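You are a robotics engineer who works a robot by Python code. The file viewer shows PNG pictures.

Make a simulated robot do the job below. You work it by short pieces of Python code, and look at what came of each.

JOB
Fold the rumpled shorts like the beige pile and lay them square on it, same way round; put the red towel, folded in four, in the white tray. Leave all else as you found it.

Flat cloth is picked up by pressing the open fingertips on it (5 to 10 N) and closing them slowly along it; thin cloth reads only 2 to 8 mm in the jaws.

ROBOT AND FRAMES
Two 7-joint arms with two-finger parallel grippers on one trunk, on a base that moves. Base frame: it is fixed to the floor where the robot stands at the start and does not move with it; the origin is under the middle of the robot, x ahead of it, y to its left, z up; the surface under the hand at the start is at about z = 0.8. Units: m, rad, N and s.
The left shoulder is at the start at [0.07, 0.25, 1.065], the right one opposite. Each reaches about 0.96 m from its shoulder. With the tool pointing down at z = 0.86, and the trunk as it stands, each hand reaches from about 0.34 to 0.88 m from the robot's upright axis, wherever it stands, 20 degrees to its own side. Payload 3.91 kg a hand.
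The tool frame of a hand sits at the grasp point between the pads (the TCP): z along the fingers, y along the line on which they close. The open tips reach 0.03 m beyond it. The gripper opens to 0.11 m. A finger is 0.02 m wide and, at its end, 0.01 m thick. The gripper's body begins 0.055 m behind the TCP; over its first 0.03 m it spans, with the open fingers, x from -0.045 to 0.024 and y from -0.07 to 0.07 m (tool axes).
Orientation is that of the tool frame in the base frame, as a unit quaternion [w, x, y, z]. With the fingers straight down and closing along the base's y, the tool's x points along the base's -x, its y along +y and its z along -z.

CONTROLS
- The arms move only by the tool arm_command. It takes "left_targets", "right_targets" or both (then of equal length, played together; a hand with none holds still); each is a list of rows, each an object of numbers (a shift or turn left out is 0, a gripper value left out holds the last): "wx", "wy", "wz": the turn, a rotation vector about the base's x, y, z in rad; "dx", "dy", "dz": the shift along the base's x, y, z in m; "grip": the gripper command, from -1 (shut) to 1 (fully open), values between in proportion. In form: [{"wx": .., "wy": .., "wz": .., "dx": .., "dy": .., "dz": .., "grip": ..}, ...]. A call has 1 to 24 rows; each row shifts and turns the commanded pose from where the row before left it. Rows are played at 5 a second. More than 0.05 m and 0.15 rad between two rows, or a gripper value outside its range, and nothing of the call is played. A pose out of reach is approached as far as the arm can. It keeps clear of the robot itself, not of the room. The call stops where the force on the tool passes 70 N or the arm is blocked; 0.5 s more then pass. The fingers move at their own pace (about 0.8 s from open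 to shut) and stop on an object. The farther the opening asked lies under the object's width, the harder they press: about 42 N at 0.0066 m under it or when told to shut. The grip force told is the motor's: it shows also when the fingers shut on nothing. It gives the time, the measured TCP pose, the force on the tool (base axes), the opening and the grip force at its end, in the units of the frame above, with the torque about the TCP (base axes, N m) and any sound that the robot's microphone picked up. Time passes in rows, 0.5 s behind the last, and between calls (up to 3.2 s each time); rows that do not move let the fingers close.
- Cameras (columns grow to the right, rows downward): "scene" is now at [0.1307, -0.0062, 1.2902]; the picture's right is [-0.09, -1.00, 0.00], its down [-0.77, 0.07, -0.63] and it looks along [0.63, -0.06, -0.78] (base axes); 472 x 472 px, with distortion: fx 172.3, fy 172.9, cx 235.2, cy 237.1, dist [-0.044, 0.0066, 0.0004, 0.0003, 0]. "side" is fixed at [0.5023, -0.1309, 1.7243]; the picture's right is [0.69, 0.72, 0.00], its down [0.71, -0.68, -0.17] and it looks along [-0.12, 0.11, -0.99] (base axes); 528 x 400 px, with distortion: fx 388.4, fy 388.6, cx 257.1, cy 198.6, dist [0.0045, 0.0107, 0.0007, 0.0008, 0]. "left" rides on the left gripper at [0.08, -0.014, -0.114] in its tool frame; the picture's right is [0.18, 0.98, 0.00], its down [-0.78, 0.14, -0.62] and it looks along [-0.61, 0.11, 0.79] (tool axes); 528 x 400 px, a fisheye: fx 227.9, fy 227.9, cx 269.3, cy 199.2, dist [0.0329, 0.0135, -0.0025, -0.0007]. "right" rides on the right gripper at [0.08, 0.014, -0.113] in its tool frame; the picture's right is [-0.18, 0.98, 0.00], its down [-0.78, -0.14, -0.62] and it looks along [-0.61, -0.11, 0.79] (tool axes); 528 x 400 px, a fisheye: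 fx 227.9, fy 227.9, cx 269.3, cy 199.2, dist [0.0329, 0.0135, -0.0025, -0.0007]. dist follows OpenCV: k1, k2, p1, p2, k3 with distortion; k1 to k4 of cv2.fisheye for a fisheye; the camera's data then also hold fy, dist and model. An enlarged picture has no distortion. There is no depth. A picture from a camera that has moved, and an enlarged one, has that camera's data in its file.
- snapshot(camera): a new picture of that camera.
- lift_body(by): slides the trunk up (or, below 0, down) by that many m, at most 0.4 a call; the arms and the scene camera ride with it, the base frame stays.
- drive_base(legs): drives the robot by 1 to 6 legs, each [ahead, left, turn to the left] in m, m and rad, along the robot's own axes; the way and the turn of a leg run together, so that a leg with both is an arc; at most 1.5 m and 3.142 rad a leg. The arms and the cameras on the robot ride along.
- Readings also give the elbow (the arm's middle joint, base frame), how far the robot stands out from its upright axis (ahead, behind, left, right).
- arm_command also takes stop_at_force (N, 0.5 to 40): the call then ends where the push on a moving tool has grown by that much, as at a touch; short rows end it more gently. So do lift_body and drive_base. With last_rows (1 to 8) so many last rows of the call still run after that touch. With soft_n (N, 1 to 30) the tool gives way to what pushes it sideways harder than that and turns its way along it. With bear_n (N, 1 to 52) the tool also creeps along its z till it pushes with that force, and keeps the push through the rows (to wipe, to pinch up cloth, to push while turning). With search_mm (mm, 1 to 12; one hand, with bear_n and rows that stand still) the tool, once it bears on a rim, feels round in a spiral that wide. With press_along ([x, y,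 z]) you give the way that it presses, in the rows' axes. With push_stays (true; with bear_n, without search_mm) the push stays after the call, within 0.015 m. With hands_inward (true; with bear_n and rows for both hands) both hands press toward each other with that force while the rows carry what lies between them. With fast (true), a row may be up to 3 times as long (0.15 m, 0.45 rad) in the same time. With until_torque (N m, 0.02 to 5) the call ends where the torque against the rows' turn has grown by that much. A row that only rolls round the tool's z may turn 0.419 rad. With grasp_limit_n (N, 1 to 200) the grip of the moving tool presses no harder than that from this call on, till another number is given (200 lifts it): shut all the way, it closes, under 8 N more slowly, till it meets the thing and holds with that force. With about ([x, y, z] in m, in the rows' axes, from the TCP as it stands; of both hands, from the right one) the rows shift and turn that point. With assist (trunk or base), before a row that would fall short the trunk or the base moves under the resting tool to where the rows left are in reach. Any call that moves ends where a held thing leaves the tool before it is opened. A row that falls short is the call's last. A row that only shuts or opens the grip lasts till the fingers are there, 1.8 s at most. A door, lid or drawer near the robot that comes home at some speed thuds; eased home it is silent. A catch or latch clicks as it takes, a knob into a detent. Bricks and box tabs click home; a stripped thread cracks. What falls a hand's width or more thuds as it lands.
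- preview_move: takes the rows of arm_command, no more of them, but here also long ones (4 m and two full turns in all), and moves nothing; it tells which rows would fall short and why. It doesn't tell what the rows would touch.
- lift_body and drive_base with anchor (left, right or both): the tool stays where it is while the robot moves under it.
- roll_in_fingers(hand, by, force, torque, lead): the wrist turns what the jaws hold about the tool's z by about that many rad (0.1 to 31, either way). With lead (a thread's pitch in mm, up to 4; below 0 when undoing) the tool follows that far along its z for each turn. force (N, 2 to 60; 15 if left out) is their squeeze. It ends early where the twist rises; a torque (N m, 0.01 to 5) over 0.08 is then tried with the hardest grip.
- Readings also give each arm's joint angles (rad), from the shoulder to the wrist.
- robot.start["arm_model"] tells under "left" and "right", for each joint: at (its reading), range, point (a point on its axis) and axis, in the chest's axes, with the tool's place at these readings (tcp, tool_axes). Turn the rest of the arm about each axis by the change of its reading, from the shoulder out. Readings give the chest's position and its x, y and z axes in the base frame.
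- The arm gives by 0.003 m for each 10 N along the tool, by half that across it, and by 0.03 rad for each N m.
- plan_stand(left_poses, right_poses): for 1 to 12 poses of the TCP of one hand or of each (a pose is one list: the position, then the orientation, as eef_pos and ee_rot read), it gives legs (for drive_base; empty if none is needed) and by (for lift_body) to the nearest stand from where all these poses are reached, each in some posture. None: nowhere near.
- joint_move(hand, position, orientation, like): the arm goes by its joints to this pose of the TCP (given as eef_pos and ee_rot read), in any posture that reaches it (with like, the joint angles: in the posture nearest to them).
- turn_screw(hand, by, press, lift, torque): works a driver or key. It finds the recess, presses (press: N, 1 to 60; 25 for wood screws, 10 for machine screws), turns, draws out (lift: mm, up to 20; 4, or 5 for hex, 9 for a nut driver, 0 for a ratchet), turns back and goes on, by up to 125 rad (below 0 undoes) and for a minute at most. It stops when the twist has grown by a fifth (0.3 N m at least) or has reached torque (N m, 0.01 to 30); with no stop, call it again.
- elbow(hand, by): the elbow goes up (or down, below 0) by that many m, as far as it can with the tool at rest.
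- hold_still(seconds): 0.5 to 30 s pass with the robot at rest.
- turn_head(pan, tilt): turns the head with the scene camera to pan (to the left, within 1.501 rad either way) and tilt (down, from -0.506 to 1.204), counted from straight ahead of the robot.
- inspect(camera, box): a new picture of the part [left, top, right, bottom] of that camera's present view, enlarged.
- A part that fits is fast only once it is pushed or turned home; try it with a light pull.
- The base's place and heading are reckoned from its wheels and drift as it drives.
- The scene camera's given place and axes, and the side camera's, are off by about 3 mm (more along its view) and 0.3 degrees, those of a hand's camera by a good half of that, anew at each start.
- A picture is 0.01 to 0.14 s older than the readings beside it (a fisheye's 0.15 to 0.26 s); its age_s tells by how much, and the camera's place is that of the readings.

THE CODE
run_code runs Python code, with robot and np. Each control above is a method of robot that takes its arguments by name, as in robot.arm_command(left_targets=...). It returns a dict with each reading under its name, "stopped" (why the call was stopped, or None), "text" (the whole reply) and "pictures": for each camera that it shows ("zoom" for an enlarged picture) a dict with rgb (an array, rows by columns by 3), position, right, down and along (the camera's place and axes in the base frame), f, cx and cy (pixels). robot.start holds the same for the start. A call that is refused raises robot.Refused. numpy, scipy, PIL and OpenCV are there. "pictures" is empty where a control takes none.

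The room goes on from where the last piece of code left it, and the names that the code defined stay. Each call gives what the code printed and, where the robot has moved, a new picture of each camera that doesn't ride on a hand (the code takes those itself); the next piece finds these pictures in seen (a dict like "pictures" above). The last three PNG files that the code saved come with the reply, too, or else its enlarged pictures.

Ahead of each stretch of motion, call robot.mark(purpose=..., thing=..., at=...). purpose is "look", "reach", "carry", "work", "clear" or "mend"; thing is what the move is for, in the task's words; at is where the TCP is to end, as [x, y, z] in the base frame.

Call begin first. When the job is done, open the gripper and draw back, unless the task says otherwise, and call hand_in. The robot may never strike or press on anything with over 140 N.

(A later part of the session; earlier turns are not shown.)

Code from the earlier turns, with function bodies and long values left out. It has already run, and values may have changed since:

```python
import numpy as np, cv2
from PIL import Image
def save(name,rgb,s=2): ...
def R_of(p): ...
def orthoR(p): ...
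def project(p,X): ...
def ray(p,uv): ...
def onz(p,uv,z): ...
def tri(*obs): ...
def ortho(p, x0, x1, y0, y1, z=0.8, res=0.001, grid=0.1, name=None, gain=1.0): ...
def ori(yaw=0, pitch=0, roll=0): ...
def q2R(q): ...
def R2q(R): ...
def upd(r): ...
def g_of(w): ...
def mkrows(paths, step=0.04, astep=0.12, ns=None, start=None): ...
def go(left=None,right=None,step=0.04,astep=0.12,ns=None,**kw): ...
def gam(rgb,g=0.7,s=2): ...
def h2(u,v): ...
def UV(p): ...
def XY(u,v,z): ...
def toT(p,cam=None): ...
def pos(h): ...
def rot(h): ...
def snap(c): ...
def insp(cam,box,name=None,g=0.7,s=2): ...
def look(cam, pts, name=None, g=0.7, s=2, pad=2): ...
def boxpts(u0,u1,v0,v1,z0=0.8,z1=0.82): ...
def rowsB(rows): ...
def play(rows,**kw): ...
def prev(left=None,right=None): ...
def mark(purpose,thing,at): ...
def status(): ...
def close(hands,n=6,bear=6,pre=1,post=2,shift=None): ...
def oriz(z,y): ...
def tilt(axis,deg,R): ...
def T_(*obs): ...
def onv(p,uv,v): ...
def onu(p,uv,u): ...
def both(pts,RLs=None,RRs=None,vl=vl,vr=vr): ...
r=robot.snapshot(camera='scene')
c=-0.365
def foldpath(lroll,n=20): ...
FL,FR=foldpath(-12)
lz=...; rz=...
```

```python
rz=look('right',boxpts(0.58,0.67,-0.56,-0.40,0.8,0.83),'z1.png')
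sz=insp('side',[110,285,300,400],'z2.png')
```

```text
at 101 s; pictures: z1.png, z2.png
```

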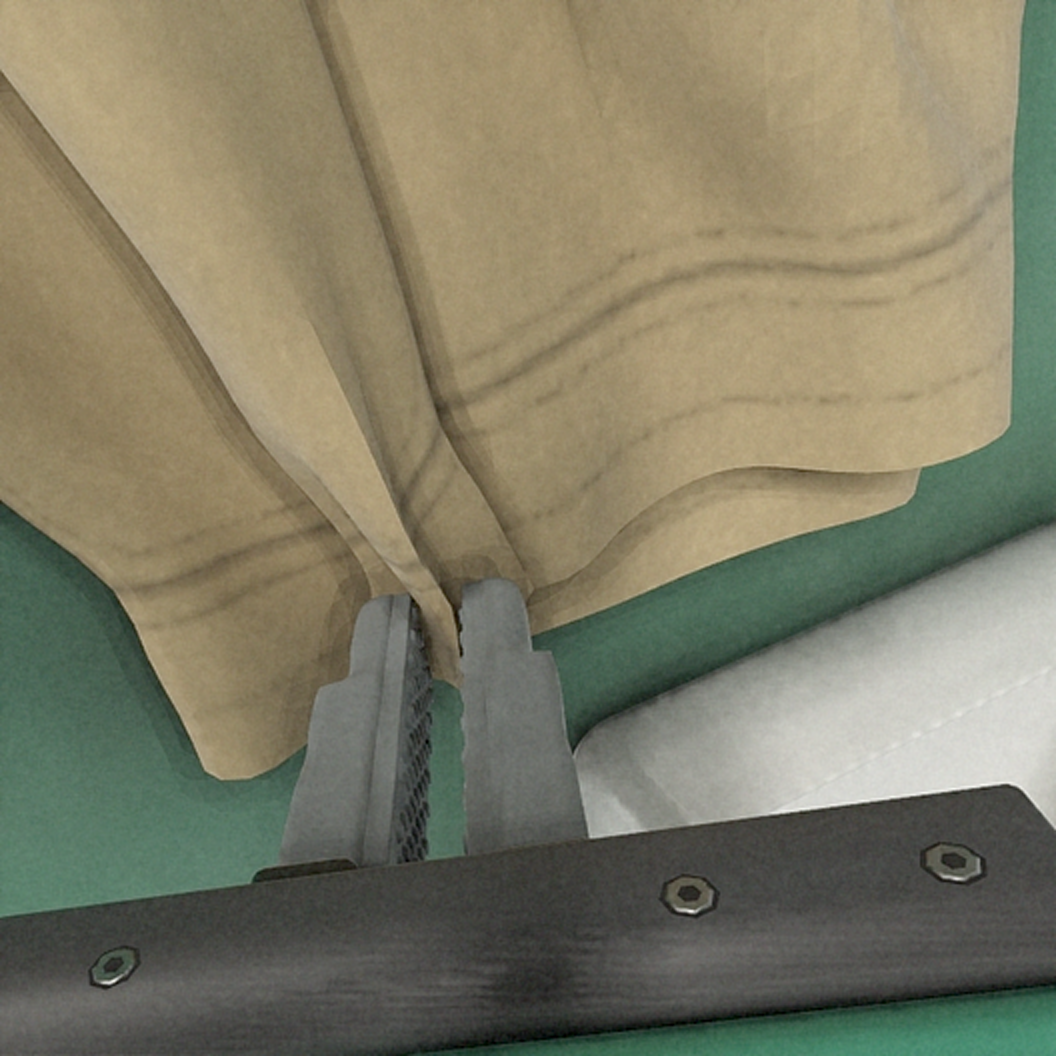

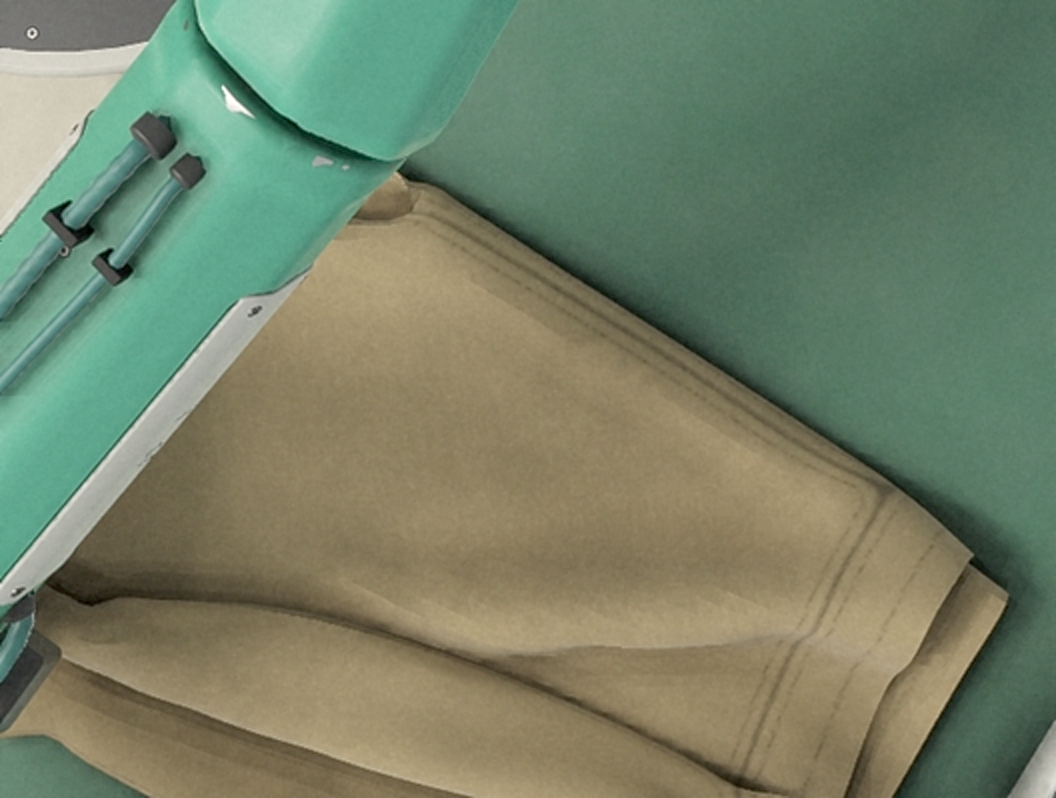

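```python
pl,pr=pos('left'),pos('right'); gw=g_of(0.035)
Lp=[(pl+[0,-0.004,0.006],None,gw),(pl+[0,-0.012,0.03],None,gw),(pl+[0,-0.012,0.06],None,gw),([0.45,-0.33,0.96],ori(20,0,0),g_of(0.05))]
Rp=[(pr+[0,-0.016,0.003],None,gw),(pr+[0,-0.04,0.012],None,gw),(pr+[0,-0.07,0.035],None,gw),([0.635,-0.60,0.93],ori(-20,6,10),g_of(0.05))]
if prev(left=Lp,right=Rp):
    mark('clear','rumpled shorts',Rp[-1][0])
    go(left=Lp,right=Rp,step=[0.008,0.012,0.016,0.04],ns=[3,0,0,0]); status()
    hz=look('scene',boxpts(0.2,0.70,-0.70,-0.28),'z2.png')
    rz=look('right',boxpts(0.56,0.68,-0.60,-0.36,0.8,0.83),'z1.png')
```

```text
preview: every row is in reach
note: ["left joints allow a turn about the tool's z of: [4.712, -1.745]", "right joints allow a turn about the tool's z of: [5.236, -0.698]"]
t 105.5 stopped: None
left [ 0.4517 -0.3286  0.9599] z [-0.  0. -1.] y [-0.34  0.94  0.  ] F [-0.  -0.2 -0.2] w 0.05 gf 0.1 q [ 1.83  0.23 -1.87  1.66  1.81 -1.32  1.71] elb [0.35 0.02 1.24]
right [ 0.635  -0.5972  0.9296] z [ 0.15  0.12 -0.98] y [0.32 0.93 0.17] F [-0.4 -0.7  0.2] w 0.0502 gf 0.1 q [ 1.51  0.74 -1.54  1.32 -1.6   1.35 -2.22] elb [ 0.28 -0.81  1.13]
at 106 s; pictures: scene, side, z2.png, z1.png
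```

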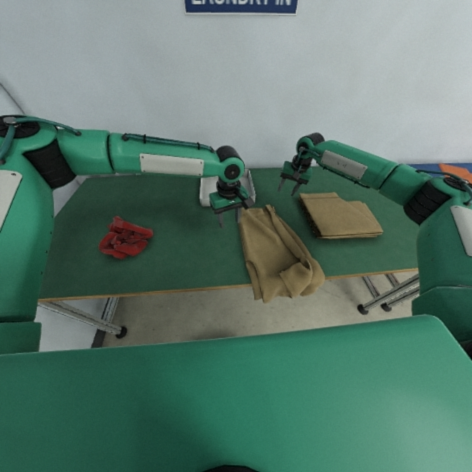

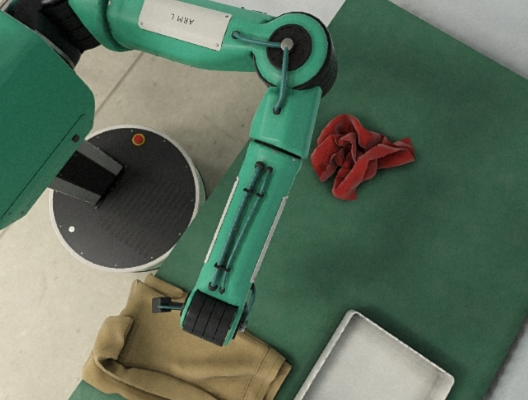

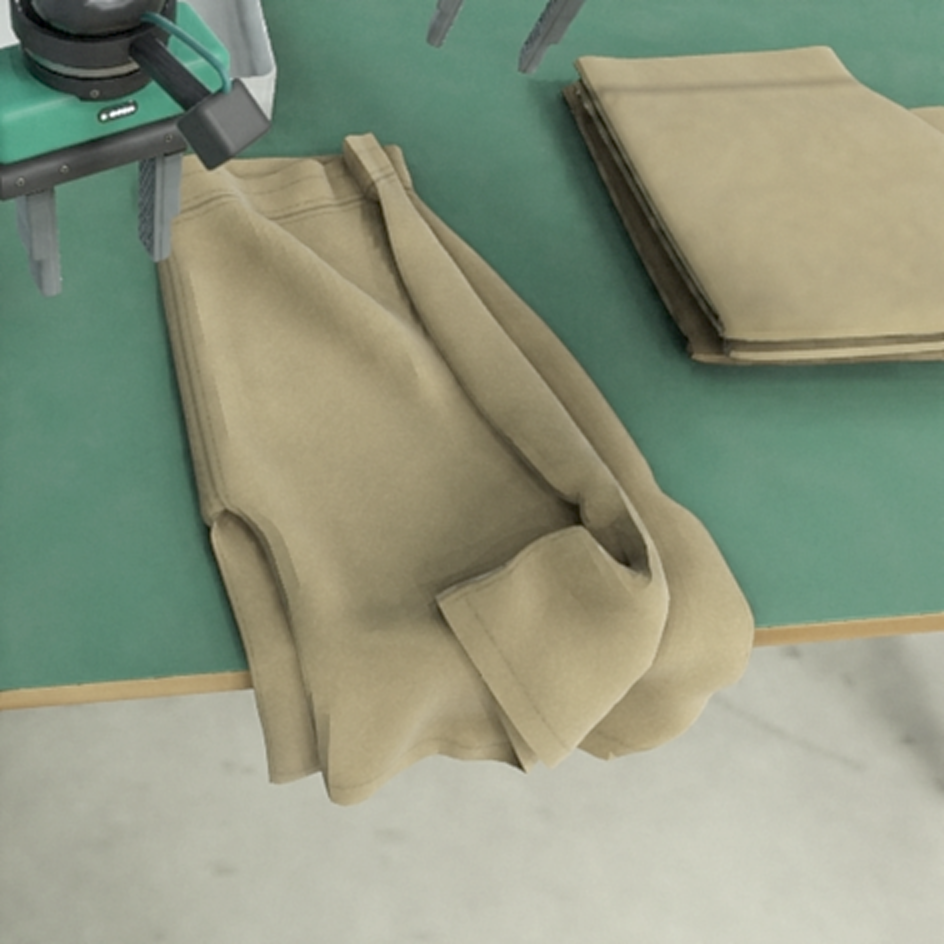

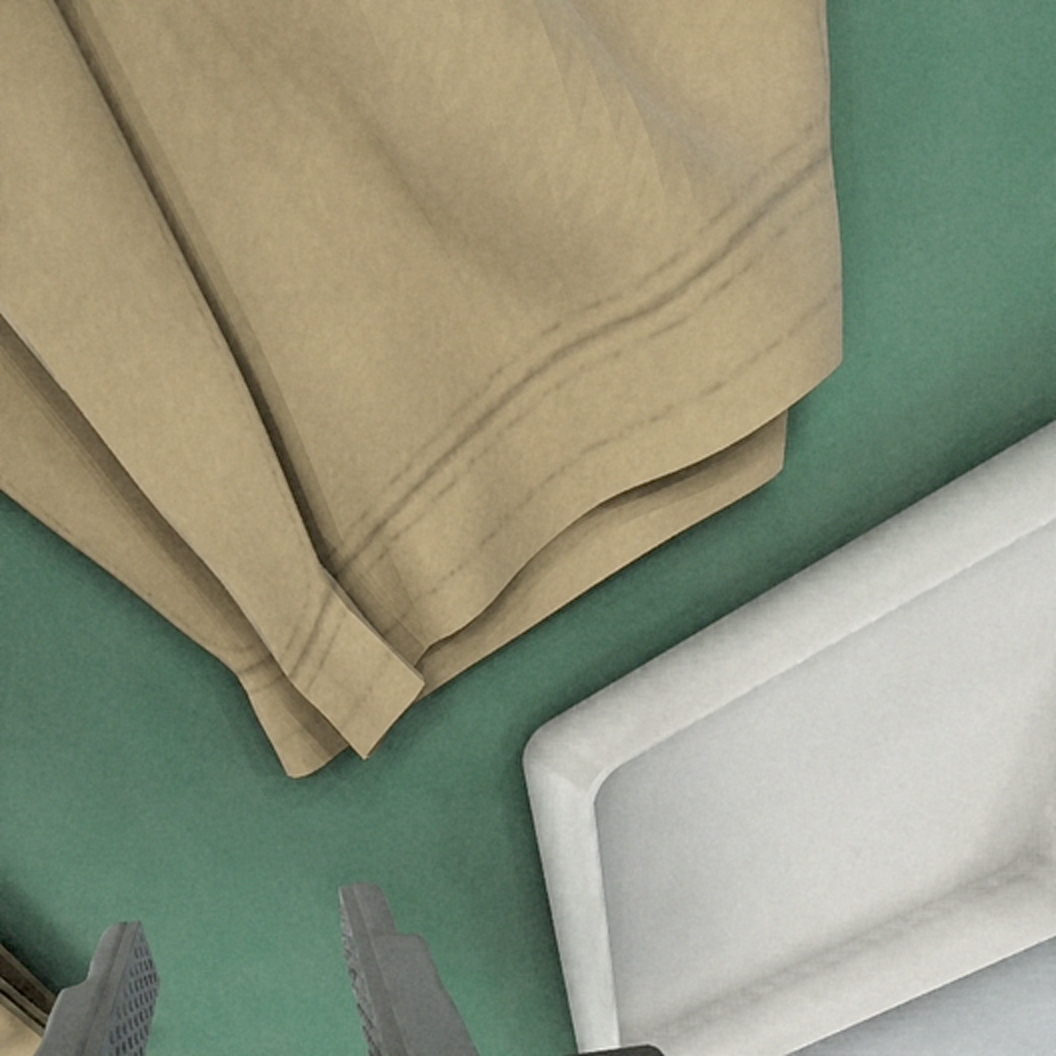

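```python
print('flap corner',T_((rz,(422,684)),(hz,(345,138))),'fold end',T_((rz,(367,758)),(hz,(372,133))))
print('flap band seam',T_((rz,(328,582)),(hz,(374,186))))
print('lower corner',T_((rz,(296,777)),(hz,(399,146))))
sz=look('side',boxpts(0.22,0.68,-0.68,-0.33))
lz=look('left',boxpts(0.56,0.68,-0.56,-0.33,0.8,0.83),'z1.png')
rz2=look('right',boxpts(0.44,0.68,-0.66,-0.36,0.8,0.83))
a=ortho(hz,0.18,0.70,-0.70,-0.32,z=0.812,res=0.0007,grid=0.05,gain=1.4); b=ortho(sz,0.18,0.70,-0.70,-0.32,z=0.812,res=0.0007,grid=0.05,gain=1.3); c_=ortho(rz2,0.18,0.70,-0.70,-0.32,z=0.812,res=0.0007,grid=0.05,gain=1.1)
Image.fromarray(np.hstack([a,b,c_])).save('o1.png')
```

```text
flap corner (array([ 0.6342, -0.51  ,  0.8385]), [0.0045, 0.0045]) fold end (array([ 0.6484, -0.5326,  0.8302]), [0.0036, 0.0036])
flap band seam (array([ 0.597 , -0.5239,  0.8286]), [0.004, 0.004])
lower corner (array([ 0.6463, -0.5548,  0.8181]), [0.0048, 0.0048])
at 106 s; pictures: z1.png, o1.png
```

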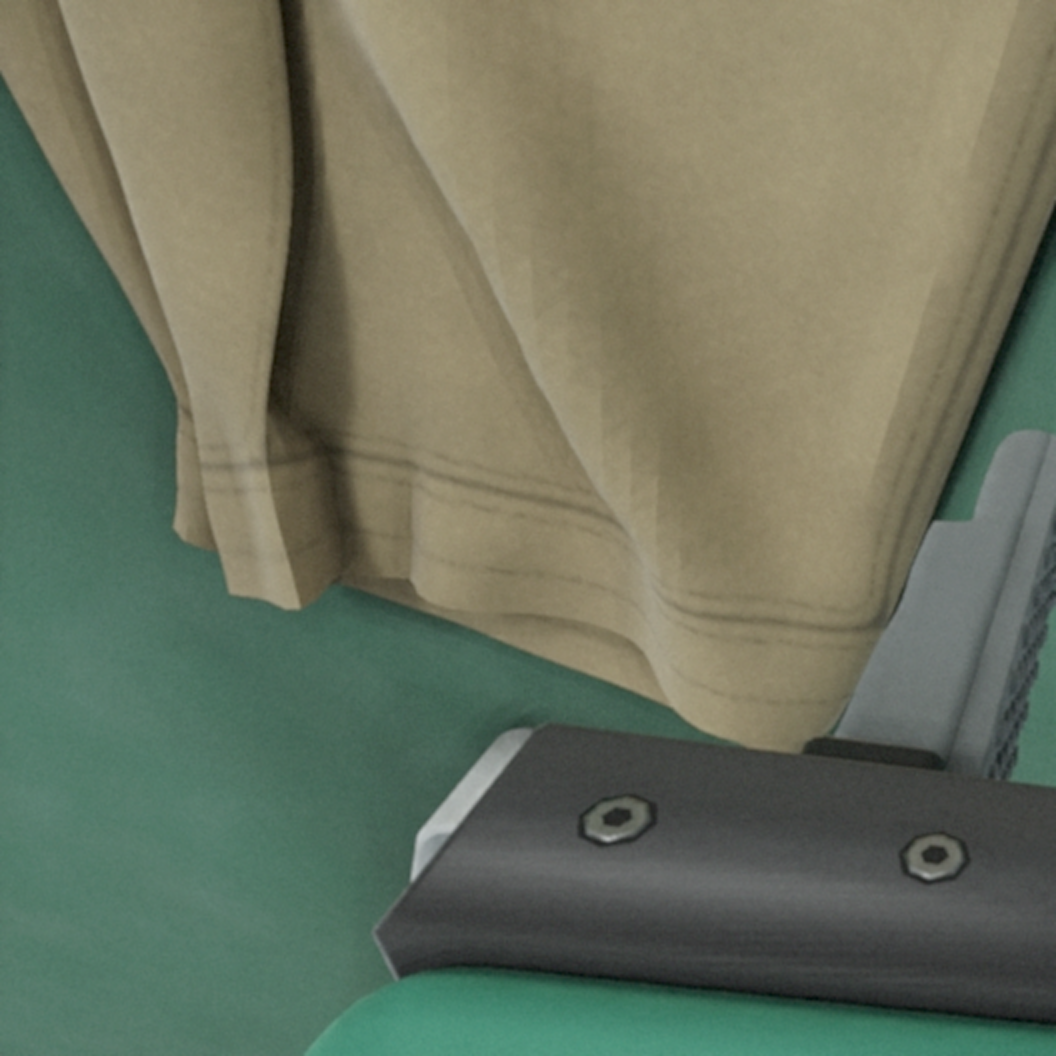

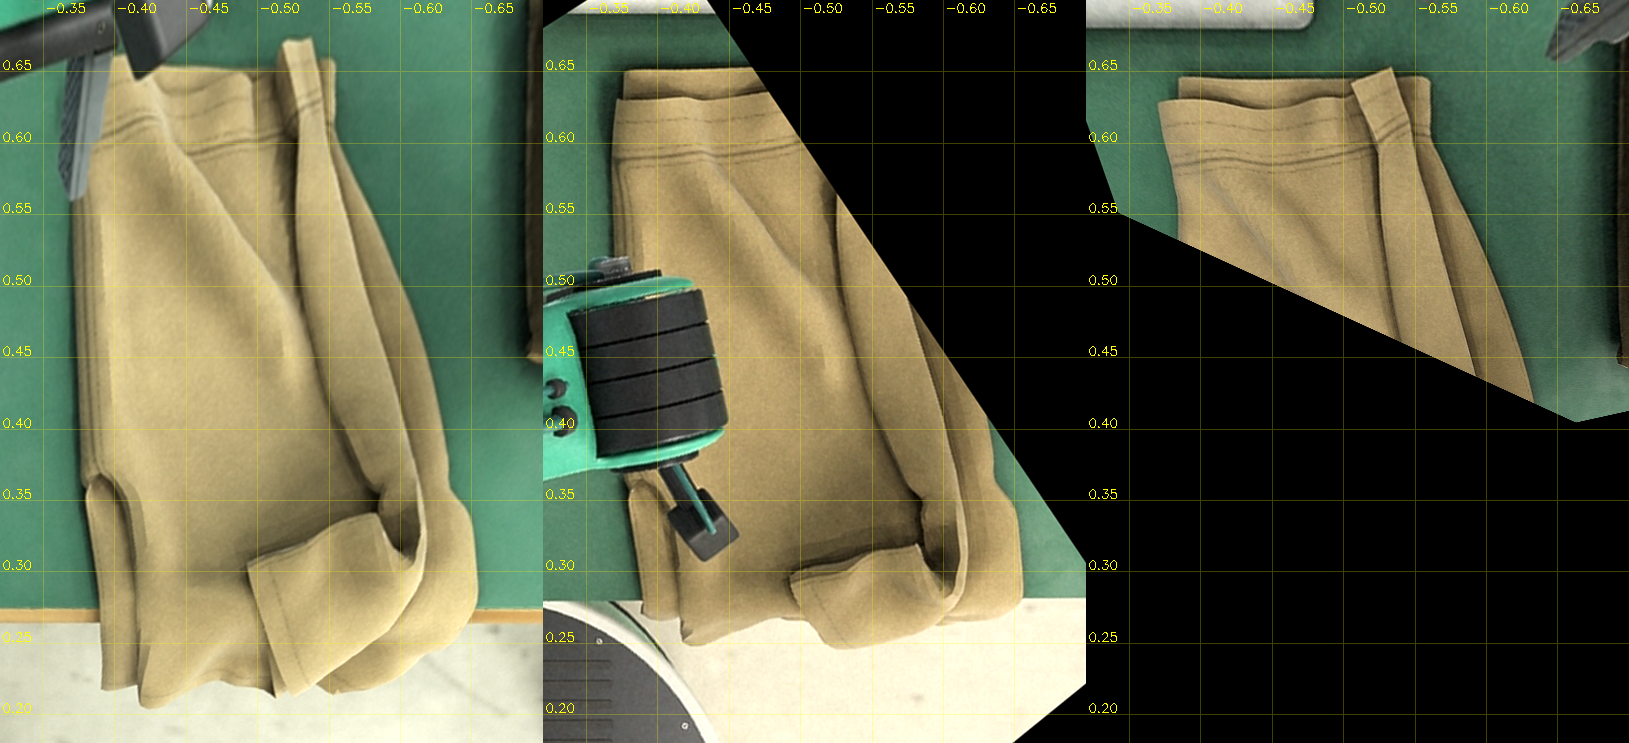

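```python
def tcp(tip,R): return np.array(tip,float)-0.03*R.as_matrix()[:,2]
Rl=ori(0,0,-20); yl=Rl.as_matrix()[:,1]; print(yl)
w0=0.044
# lower (left) finger: pad edge at v=-0.358, its outer corner on the table
padL=np.array([0.611,-0.358,0.806]); ctr=padL-yl*w0/2
pL=tcp(ctr,Rl); print(pL)
Rr=ori(0,0,30)
tip0=np.array([0.622,-0.478,0.822])
Lp=[(pL+[-0.02,0.01,0.06],Rl,g_of(w0)),(pL+[0,0,0.006],None,None)]
Rp=[(tcp(tip0+[0,-0.03,0.065],Rr),Rr,-1),(tcp(tip0+[0,-0.003,0.045],Rr),None,None)]
if prev(left=Lp,right=Rp):
    mark('reach','rumpled shorts',pL)
    go(left=Lp,right=Rp,step=[0.035,0.018]); status()
    lz=look('left',boxpts(0.57,0.66,-0.45,-0.33,0.8,0.84),'z1.png'); rz=look('right',boxpts(0.57,0.67,-0.57,-0.44,0.8,0.86),'z2.png')
```

```text
[ 0.          0.93969262 -0.34202014]
[ 0.611      -0.36841263  0.84171522]
preview: every row is in reach
note: ["left joints allow a turn about the tool's z of: [3.84, -2.269]", "right joints allow a turn about the tool's z of: [6.109, -0.349]"]
t 107.9 stopped: None
left [ 0.6103 -0.3686  0.8482] z [-0.   -0.35 -0.94] y [-0.01  0.94 -0.35] F [-0.1  0.1 -0.3] w 0.0436 gf 0.0 q [ 1.47  0.12 -1.73  1.03  1.81 -1.09  0.84] elb [ 0.37 -0.03  1.1 ]
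right [ 0.6223 -0.496   0.8926] z [ 0.    0.5  -0.86] y [0.   0.86 0.5 ] F [-0.8 -1.   0.4] w 0.0 gf 30.6 q [ 1.34  0.64 -1.39  1.24 -1.31  1.27 -2.63] elb [ 0.3  -0.78  1.07]
at 108 s; pictures: scene, side, z1.png, z2.png
```

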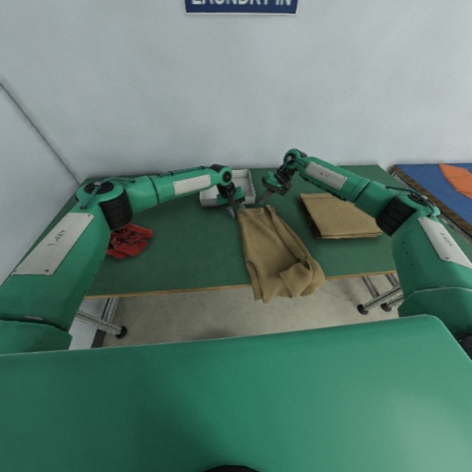

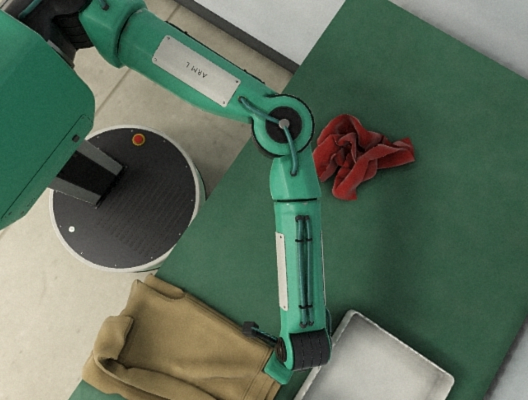

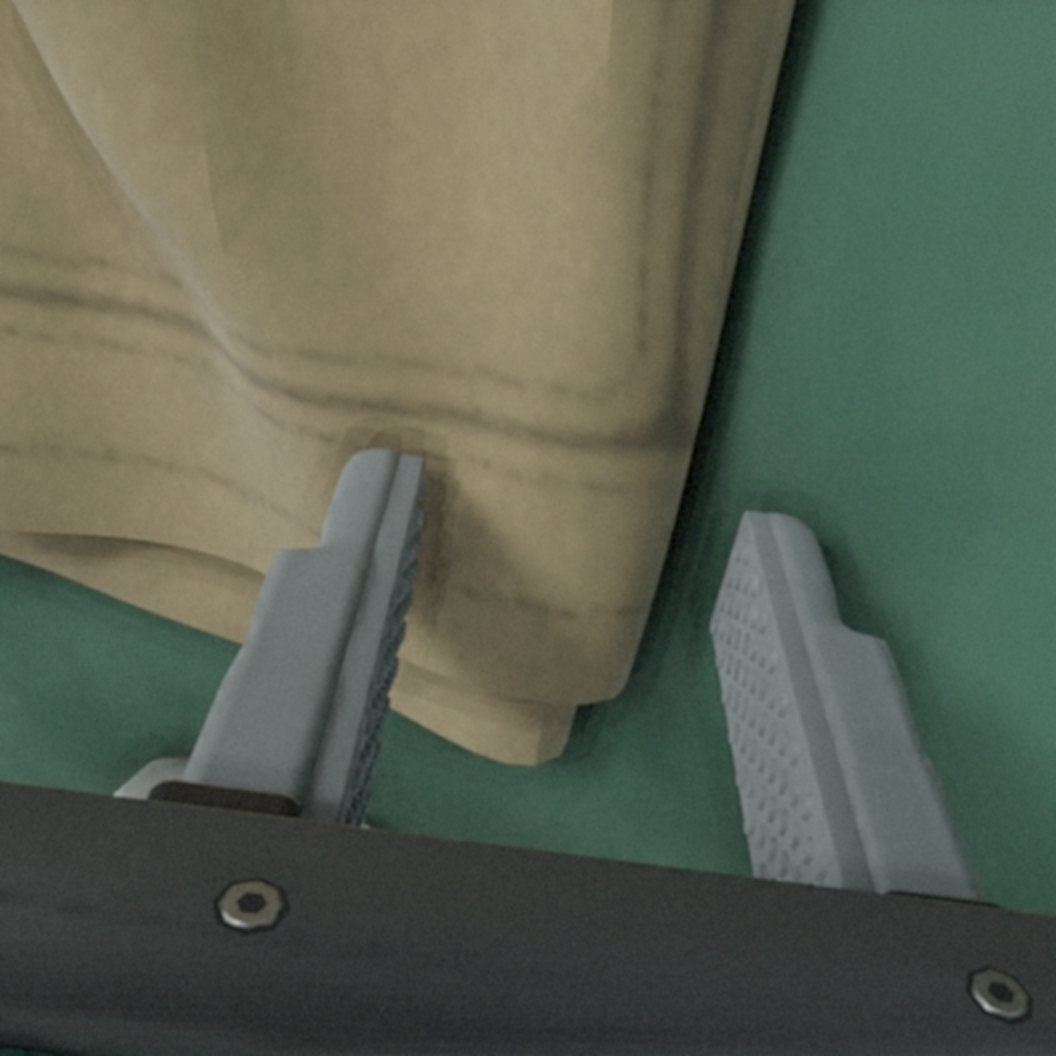

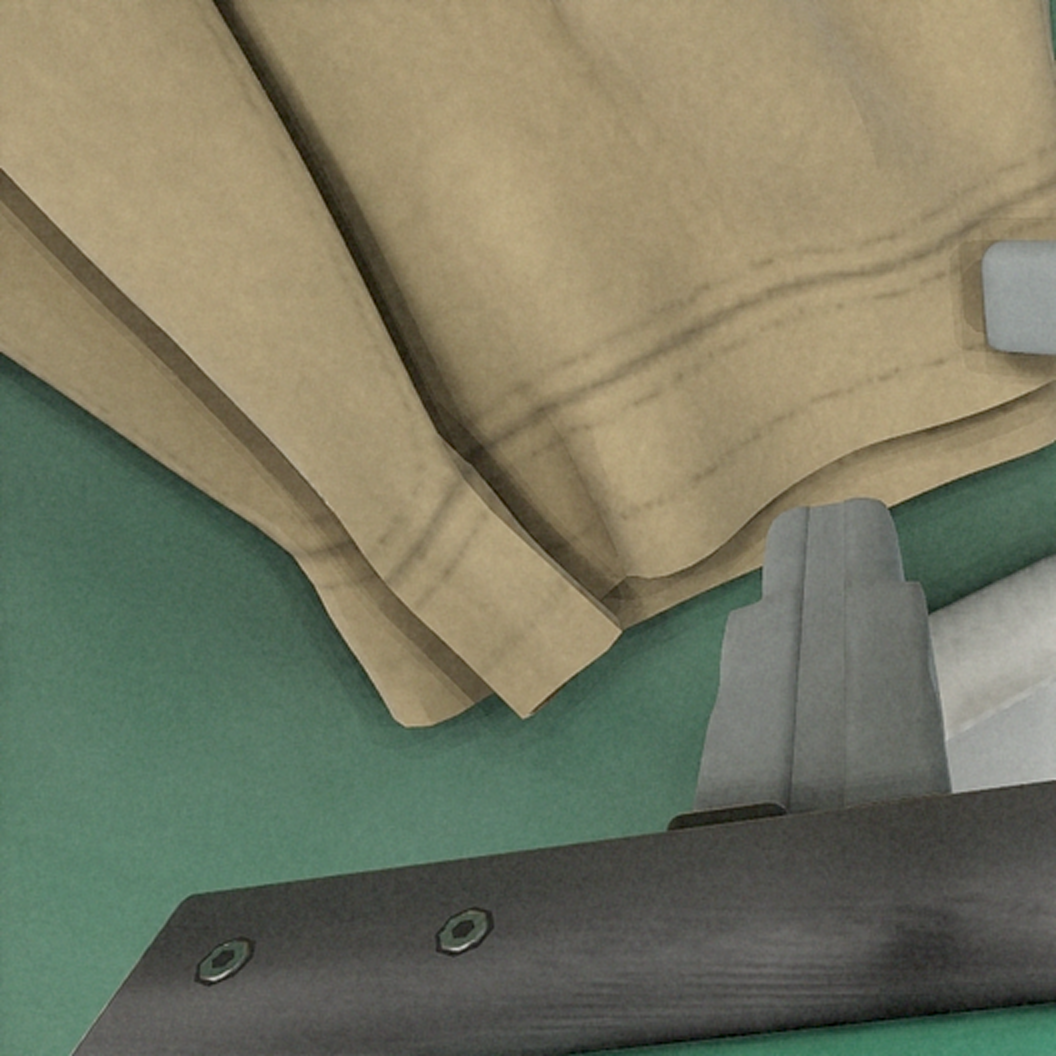

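```python
p=pos('left')
go(left=[(p+[0.002,-0.004,-0.016],None,None)],step=0.004,stop_at_force=3); status()
close(['left'],n=6,bear=None,pre=0,post=3,shift={'left':[0,-0.017,-0.005]}); status()
lz=look('left',boxpts(0.57,0.66,-0.45,-0.35,0.8,0.84),'z1.png'); rz=look('right',boxpts(0.57,0.67,-0.47,-0.36,0.8,0.84),'z2.png')
```

```text
STOPPED: stopped in row 4 (left hand): the force on the tool changed by as much as was asked; the commanded pose now lies on the row's line, as far along as the tool got
note: ["left joints allow a turn about the tool's z of: [3.84, -2.269]", "stopped in row 4 (left hand): the force on the tool changed by as much as was asked; the commanded pose now lies on the row's line, as far along as the tool got"]
t 109.2 stopped: stopped in row 4 (left hand): the force on the tool changed by as much as was asked; the commanded pose now lies on the row's line, as far along as the tool got
left [ 0.6117 -0.3693  0.8416] z [ 0.   -0.34 -0.94] y [-0.01  0.94 -0.34] F [0.  0.2 0.3] w 0.0436 gf 0.1 q [ 1.46  0.11 -1.73  1.01  1.81 -1.09  0.83] elb [ 0.37 -0.03  1.1 ]
right [ 0.6224 -0.4961  0.8927] z [ 0.    0.5  -0.86] y [0.   0.86 0.5 ] F [-0.4 -1.3  0.1] w 0.0 gf 30.3 q [ 1.34  0.64 -1.38  1.24 -1.31  1.27 -2.63] elb [ 0.3  -0.78  1.07]
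note: ["left joints allow a turn about the tool's z of: [3.84, -2.269]"]
t 111.3 stopped: None
left [ 0.6113 -0.3878  0.8409] z [-0.   -0.35 -0.94] y [-0.01  0.94 -0.35] F [-0.5  0.   6.8] w 0.0046 gf 42.0 q [ 1.45  0.07 -1.72  0.97  1.8  -1.1   0.83] elb [ 0.37 -0.05  1.1 ]
right [ 0.6221 -0.4963  0.8928] z [ 0.    0.5  -0.86] y [0.   0.86 0.5 ] F [-0.4 -1.2  0.1] w 0.0 gf 30.2 q [ 1.34  0.64 -1.39  1.23 -1.31  1.27 -2.63] elb [ 0.3  -0.78  1.07]
at 111 s; pictures: scene, side, z1.png, z2.png
```

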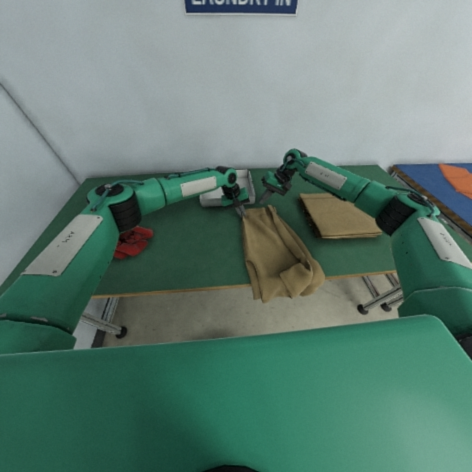

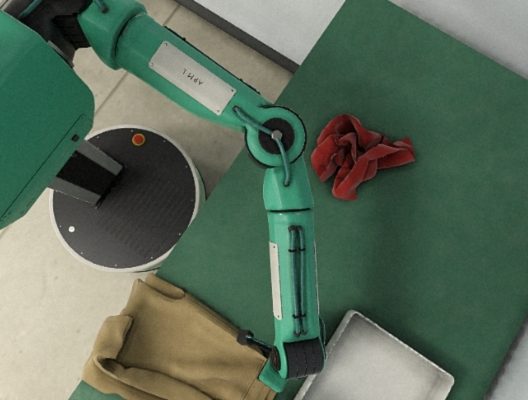

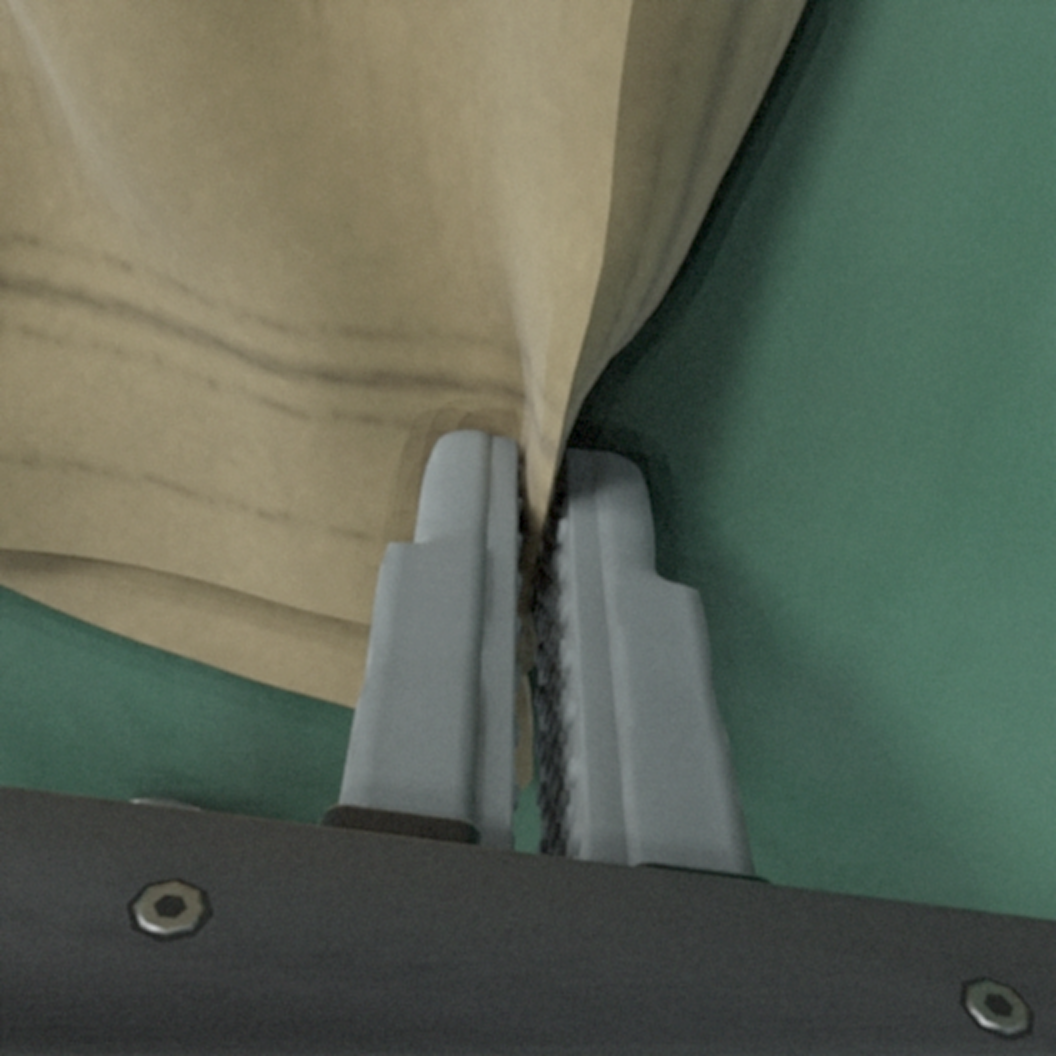

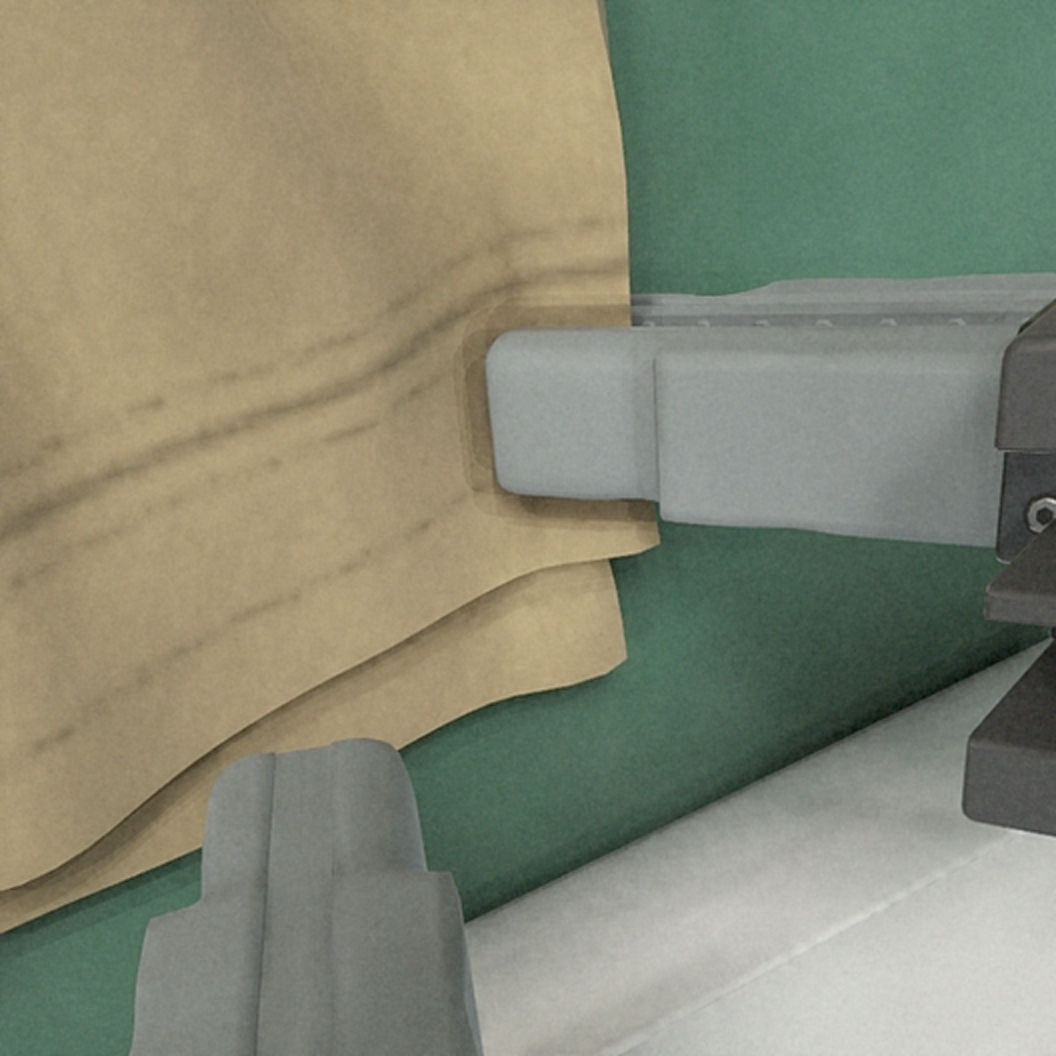

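```python
Rr=ori(0,0,30)
tips=[(0.620,-0.478,0.826),(0.620,-0.505,0.819),(0.615,-0.545,0.817),(0.585,-0.56,0.817),(0.54,-0.578,0.818),(0.48,-0.602,0.818),(0.41,-0.62,0.819)]
Rp=[(tcp(t,Rr),Rr,-1) for t in tips]
rest=[(tcp(t,Rr),Rr,-1) for t in [(0.34,-0.628,0.82),(0.27,-0.635,0.82),(0.24,-0.65,0.83)]]
if prev(right=Rp+rest):
    mark('work','rumpled shorts',Rp[-1][0])
    go(right=Rp,step=[0.015,0.012,0.014,0.018,0.02,0.02,0.02]); status()
    hz=look('scene',boxpts(0.2,0.70,-0.70,-0.30),'z2.png')
    rz=look('right',boxpts(0.34,0.66,-0.66,-0.50,0.8,0.83),'z1.png')
```

```text
preview: every row is in reach
note: ["right joints allow a turn about the tool's z of: [5.585, -0.349]"]
t 116.2 stopped: None
left [ 0.6111 -0.3878  0.8408] z [-0.   -0.35 -0.94] y [-0.01  0.94 -0.35] F [-0.8 -0.2  6.8] w 0.0046 gf 42.1 q [ 1.45  0.07 -1.72  0.97  1.81 -1.1   0.83] elb [ 0.37 -0.05  1.09]
right [ 0.4094 -0.635   0.8456] z [ 0.    0.5  -0.87] y [0.   0.87 0.5 ] F [-0.7 -0.8  0.3] w 0.0 gf 29.6 q [ 1.11  1.26 -1.37  1.89 -1.32  1.1  -2.65] elb [ 0.1  -0.93  1.08]
at 116 s; pictures: scene, side, z2.png, z1.png
```

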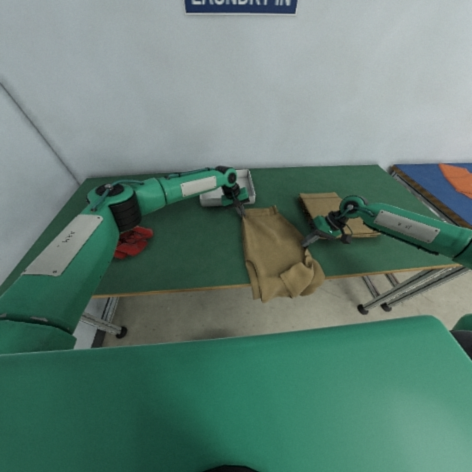

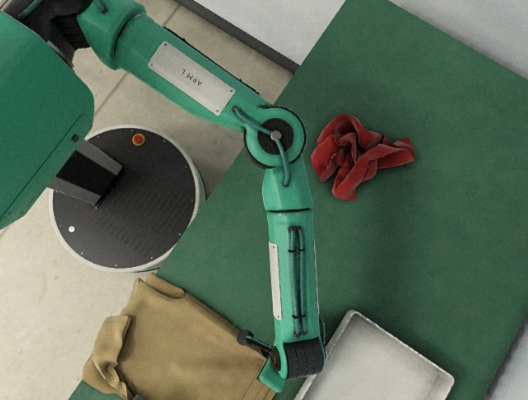

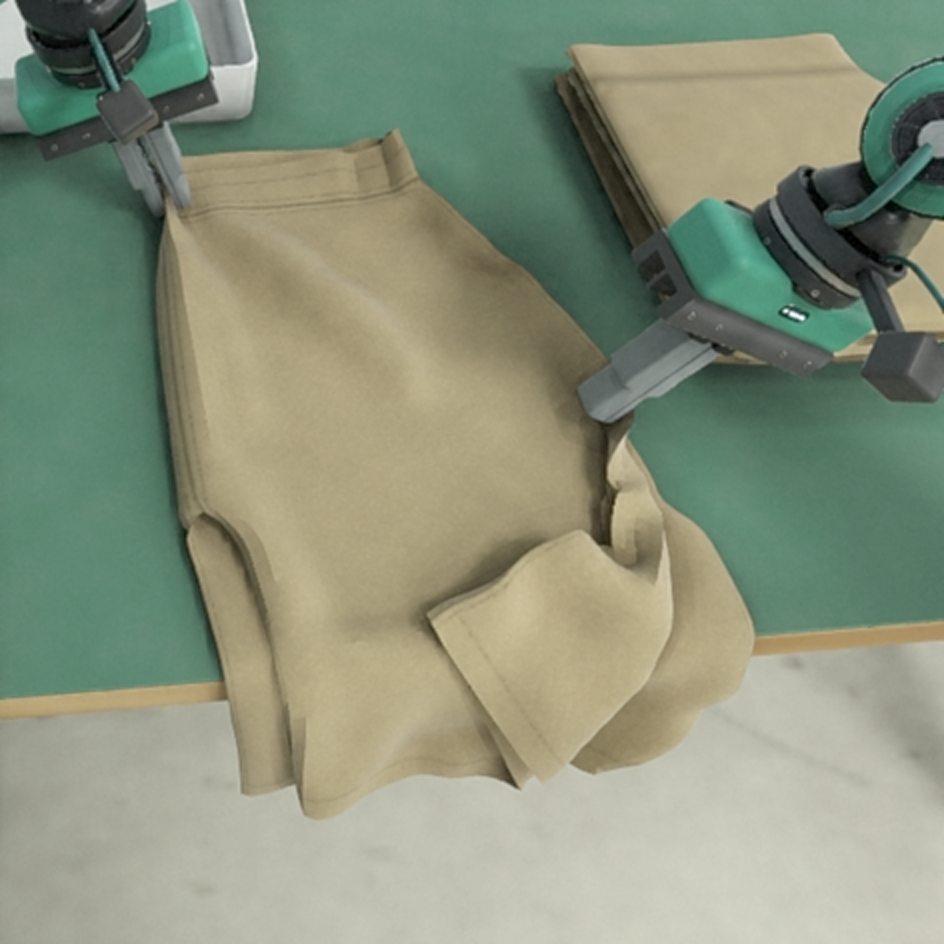

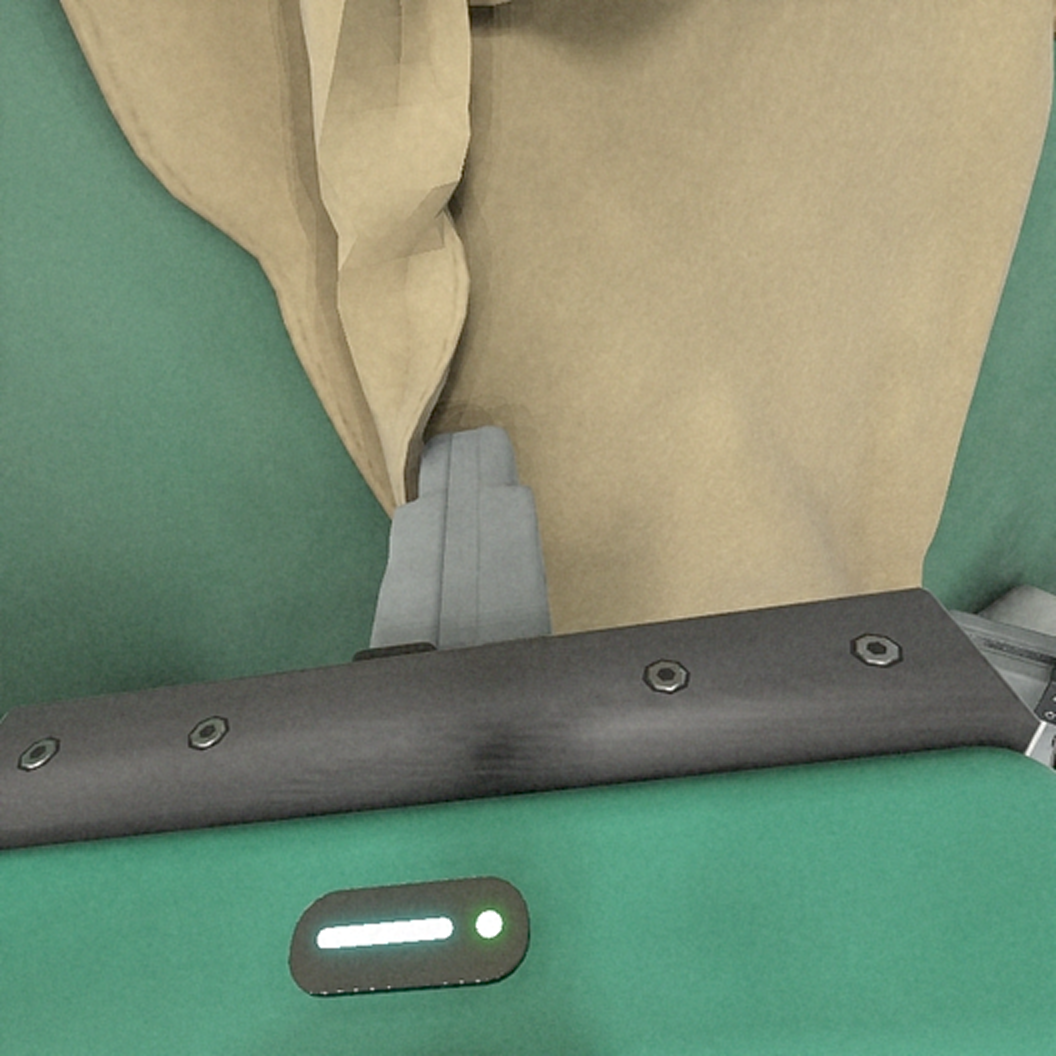

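```python
rest=[(tcp(t,Rr),Rr,-1) for t in [(0.36,-0.628,0.819),(0.32,-0.63,0.819),(0.27,-0.632,0.819),(0.215,-0.64,0.812)]]
if prev(right=rest):
    mark('work','rumpled shorts',rest[-1][0])
    go(right=rest,step=0.016); status()
    hz=look('scene',boxpts(0.16,0.66,-0.72,-0.32),'z2.png')
    sz=insp('side',[60,290,200,400],'z1.png')
```

```text
preview: every row is in reach
note: ["right joints allow a turn about the tool's z of: [5.585, -0.175]"]
t 119.8 stopped: None
left [ 0.6108 -0.388   0.8408] z [-0.   -0.35 -0.94] y [-0.01  0.94 -0.35] F [-1.1 -0.2  6.9] w 0.0046 gf 41.8 q [ 1.45  0.07 -1.72  0.96  1.81 -1.1   0.83] elb [ 0.37 -0.05  1.09]
right [ 0.2153 -0.6561  0.8375] z [-0.    0.5  -0.87] y [-0.    0.87  0.5 ] F [-0.5 -0.9  0.3] w 0.0 gf 30.0 q [ 0.91  1.7  -1.44  2.34 -1.38  0.85 -2.73] elb [-0.05 -0.95  1.17]
at 120 s; pictures: scene, side, z2.png, z1.png
```

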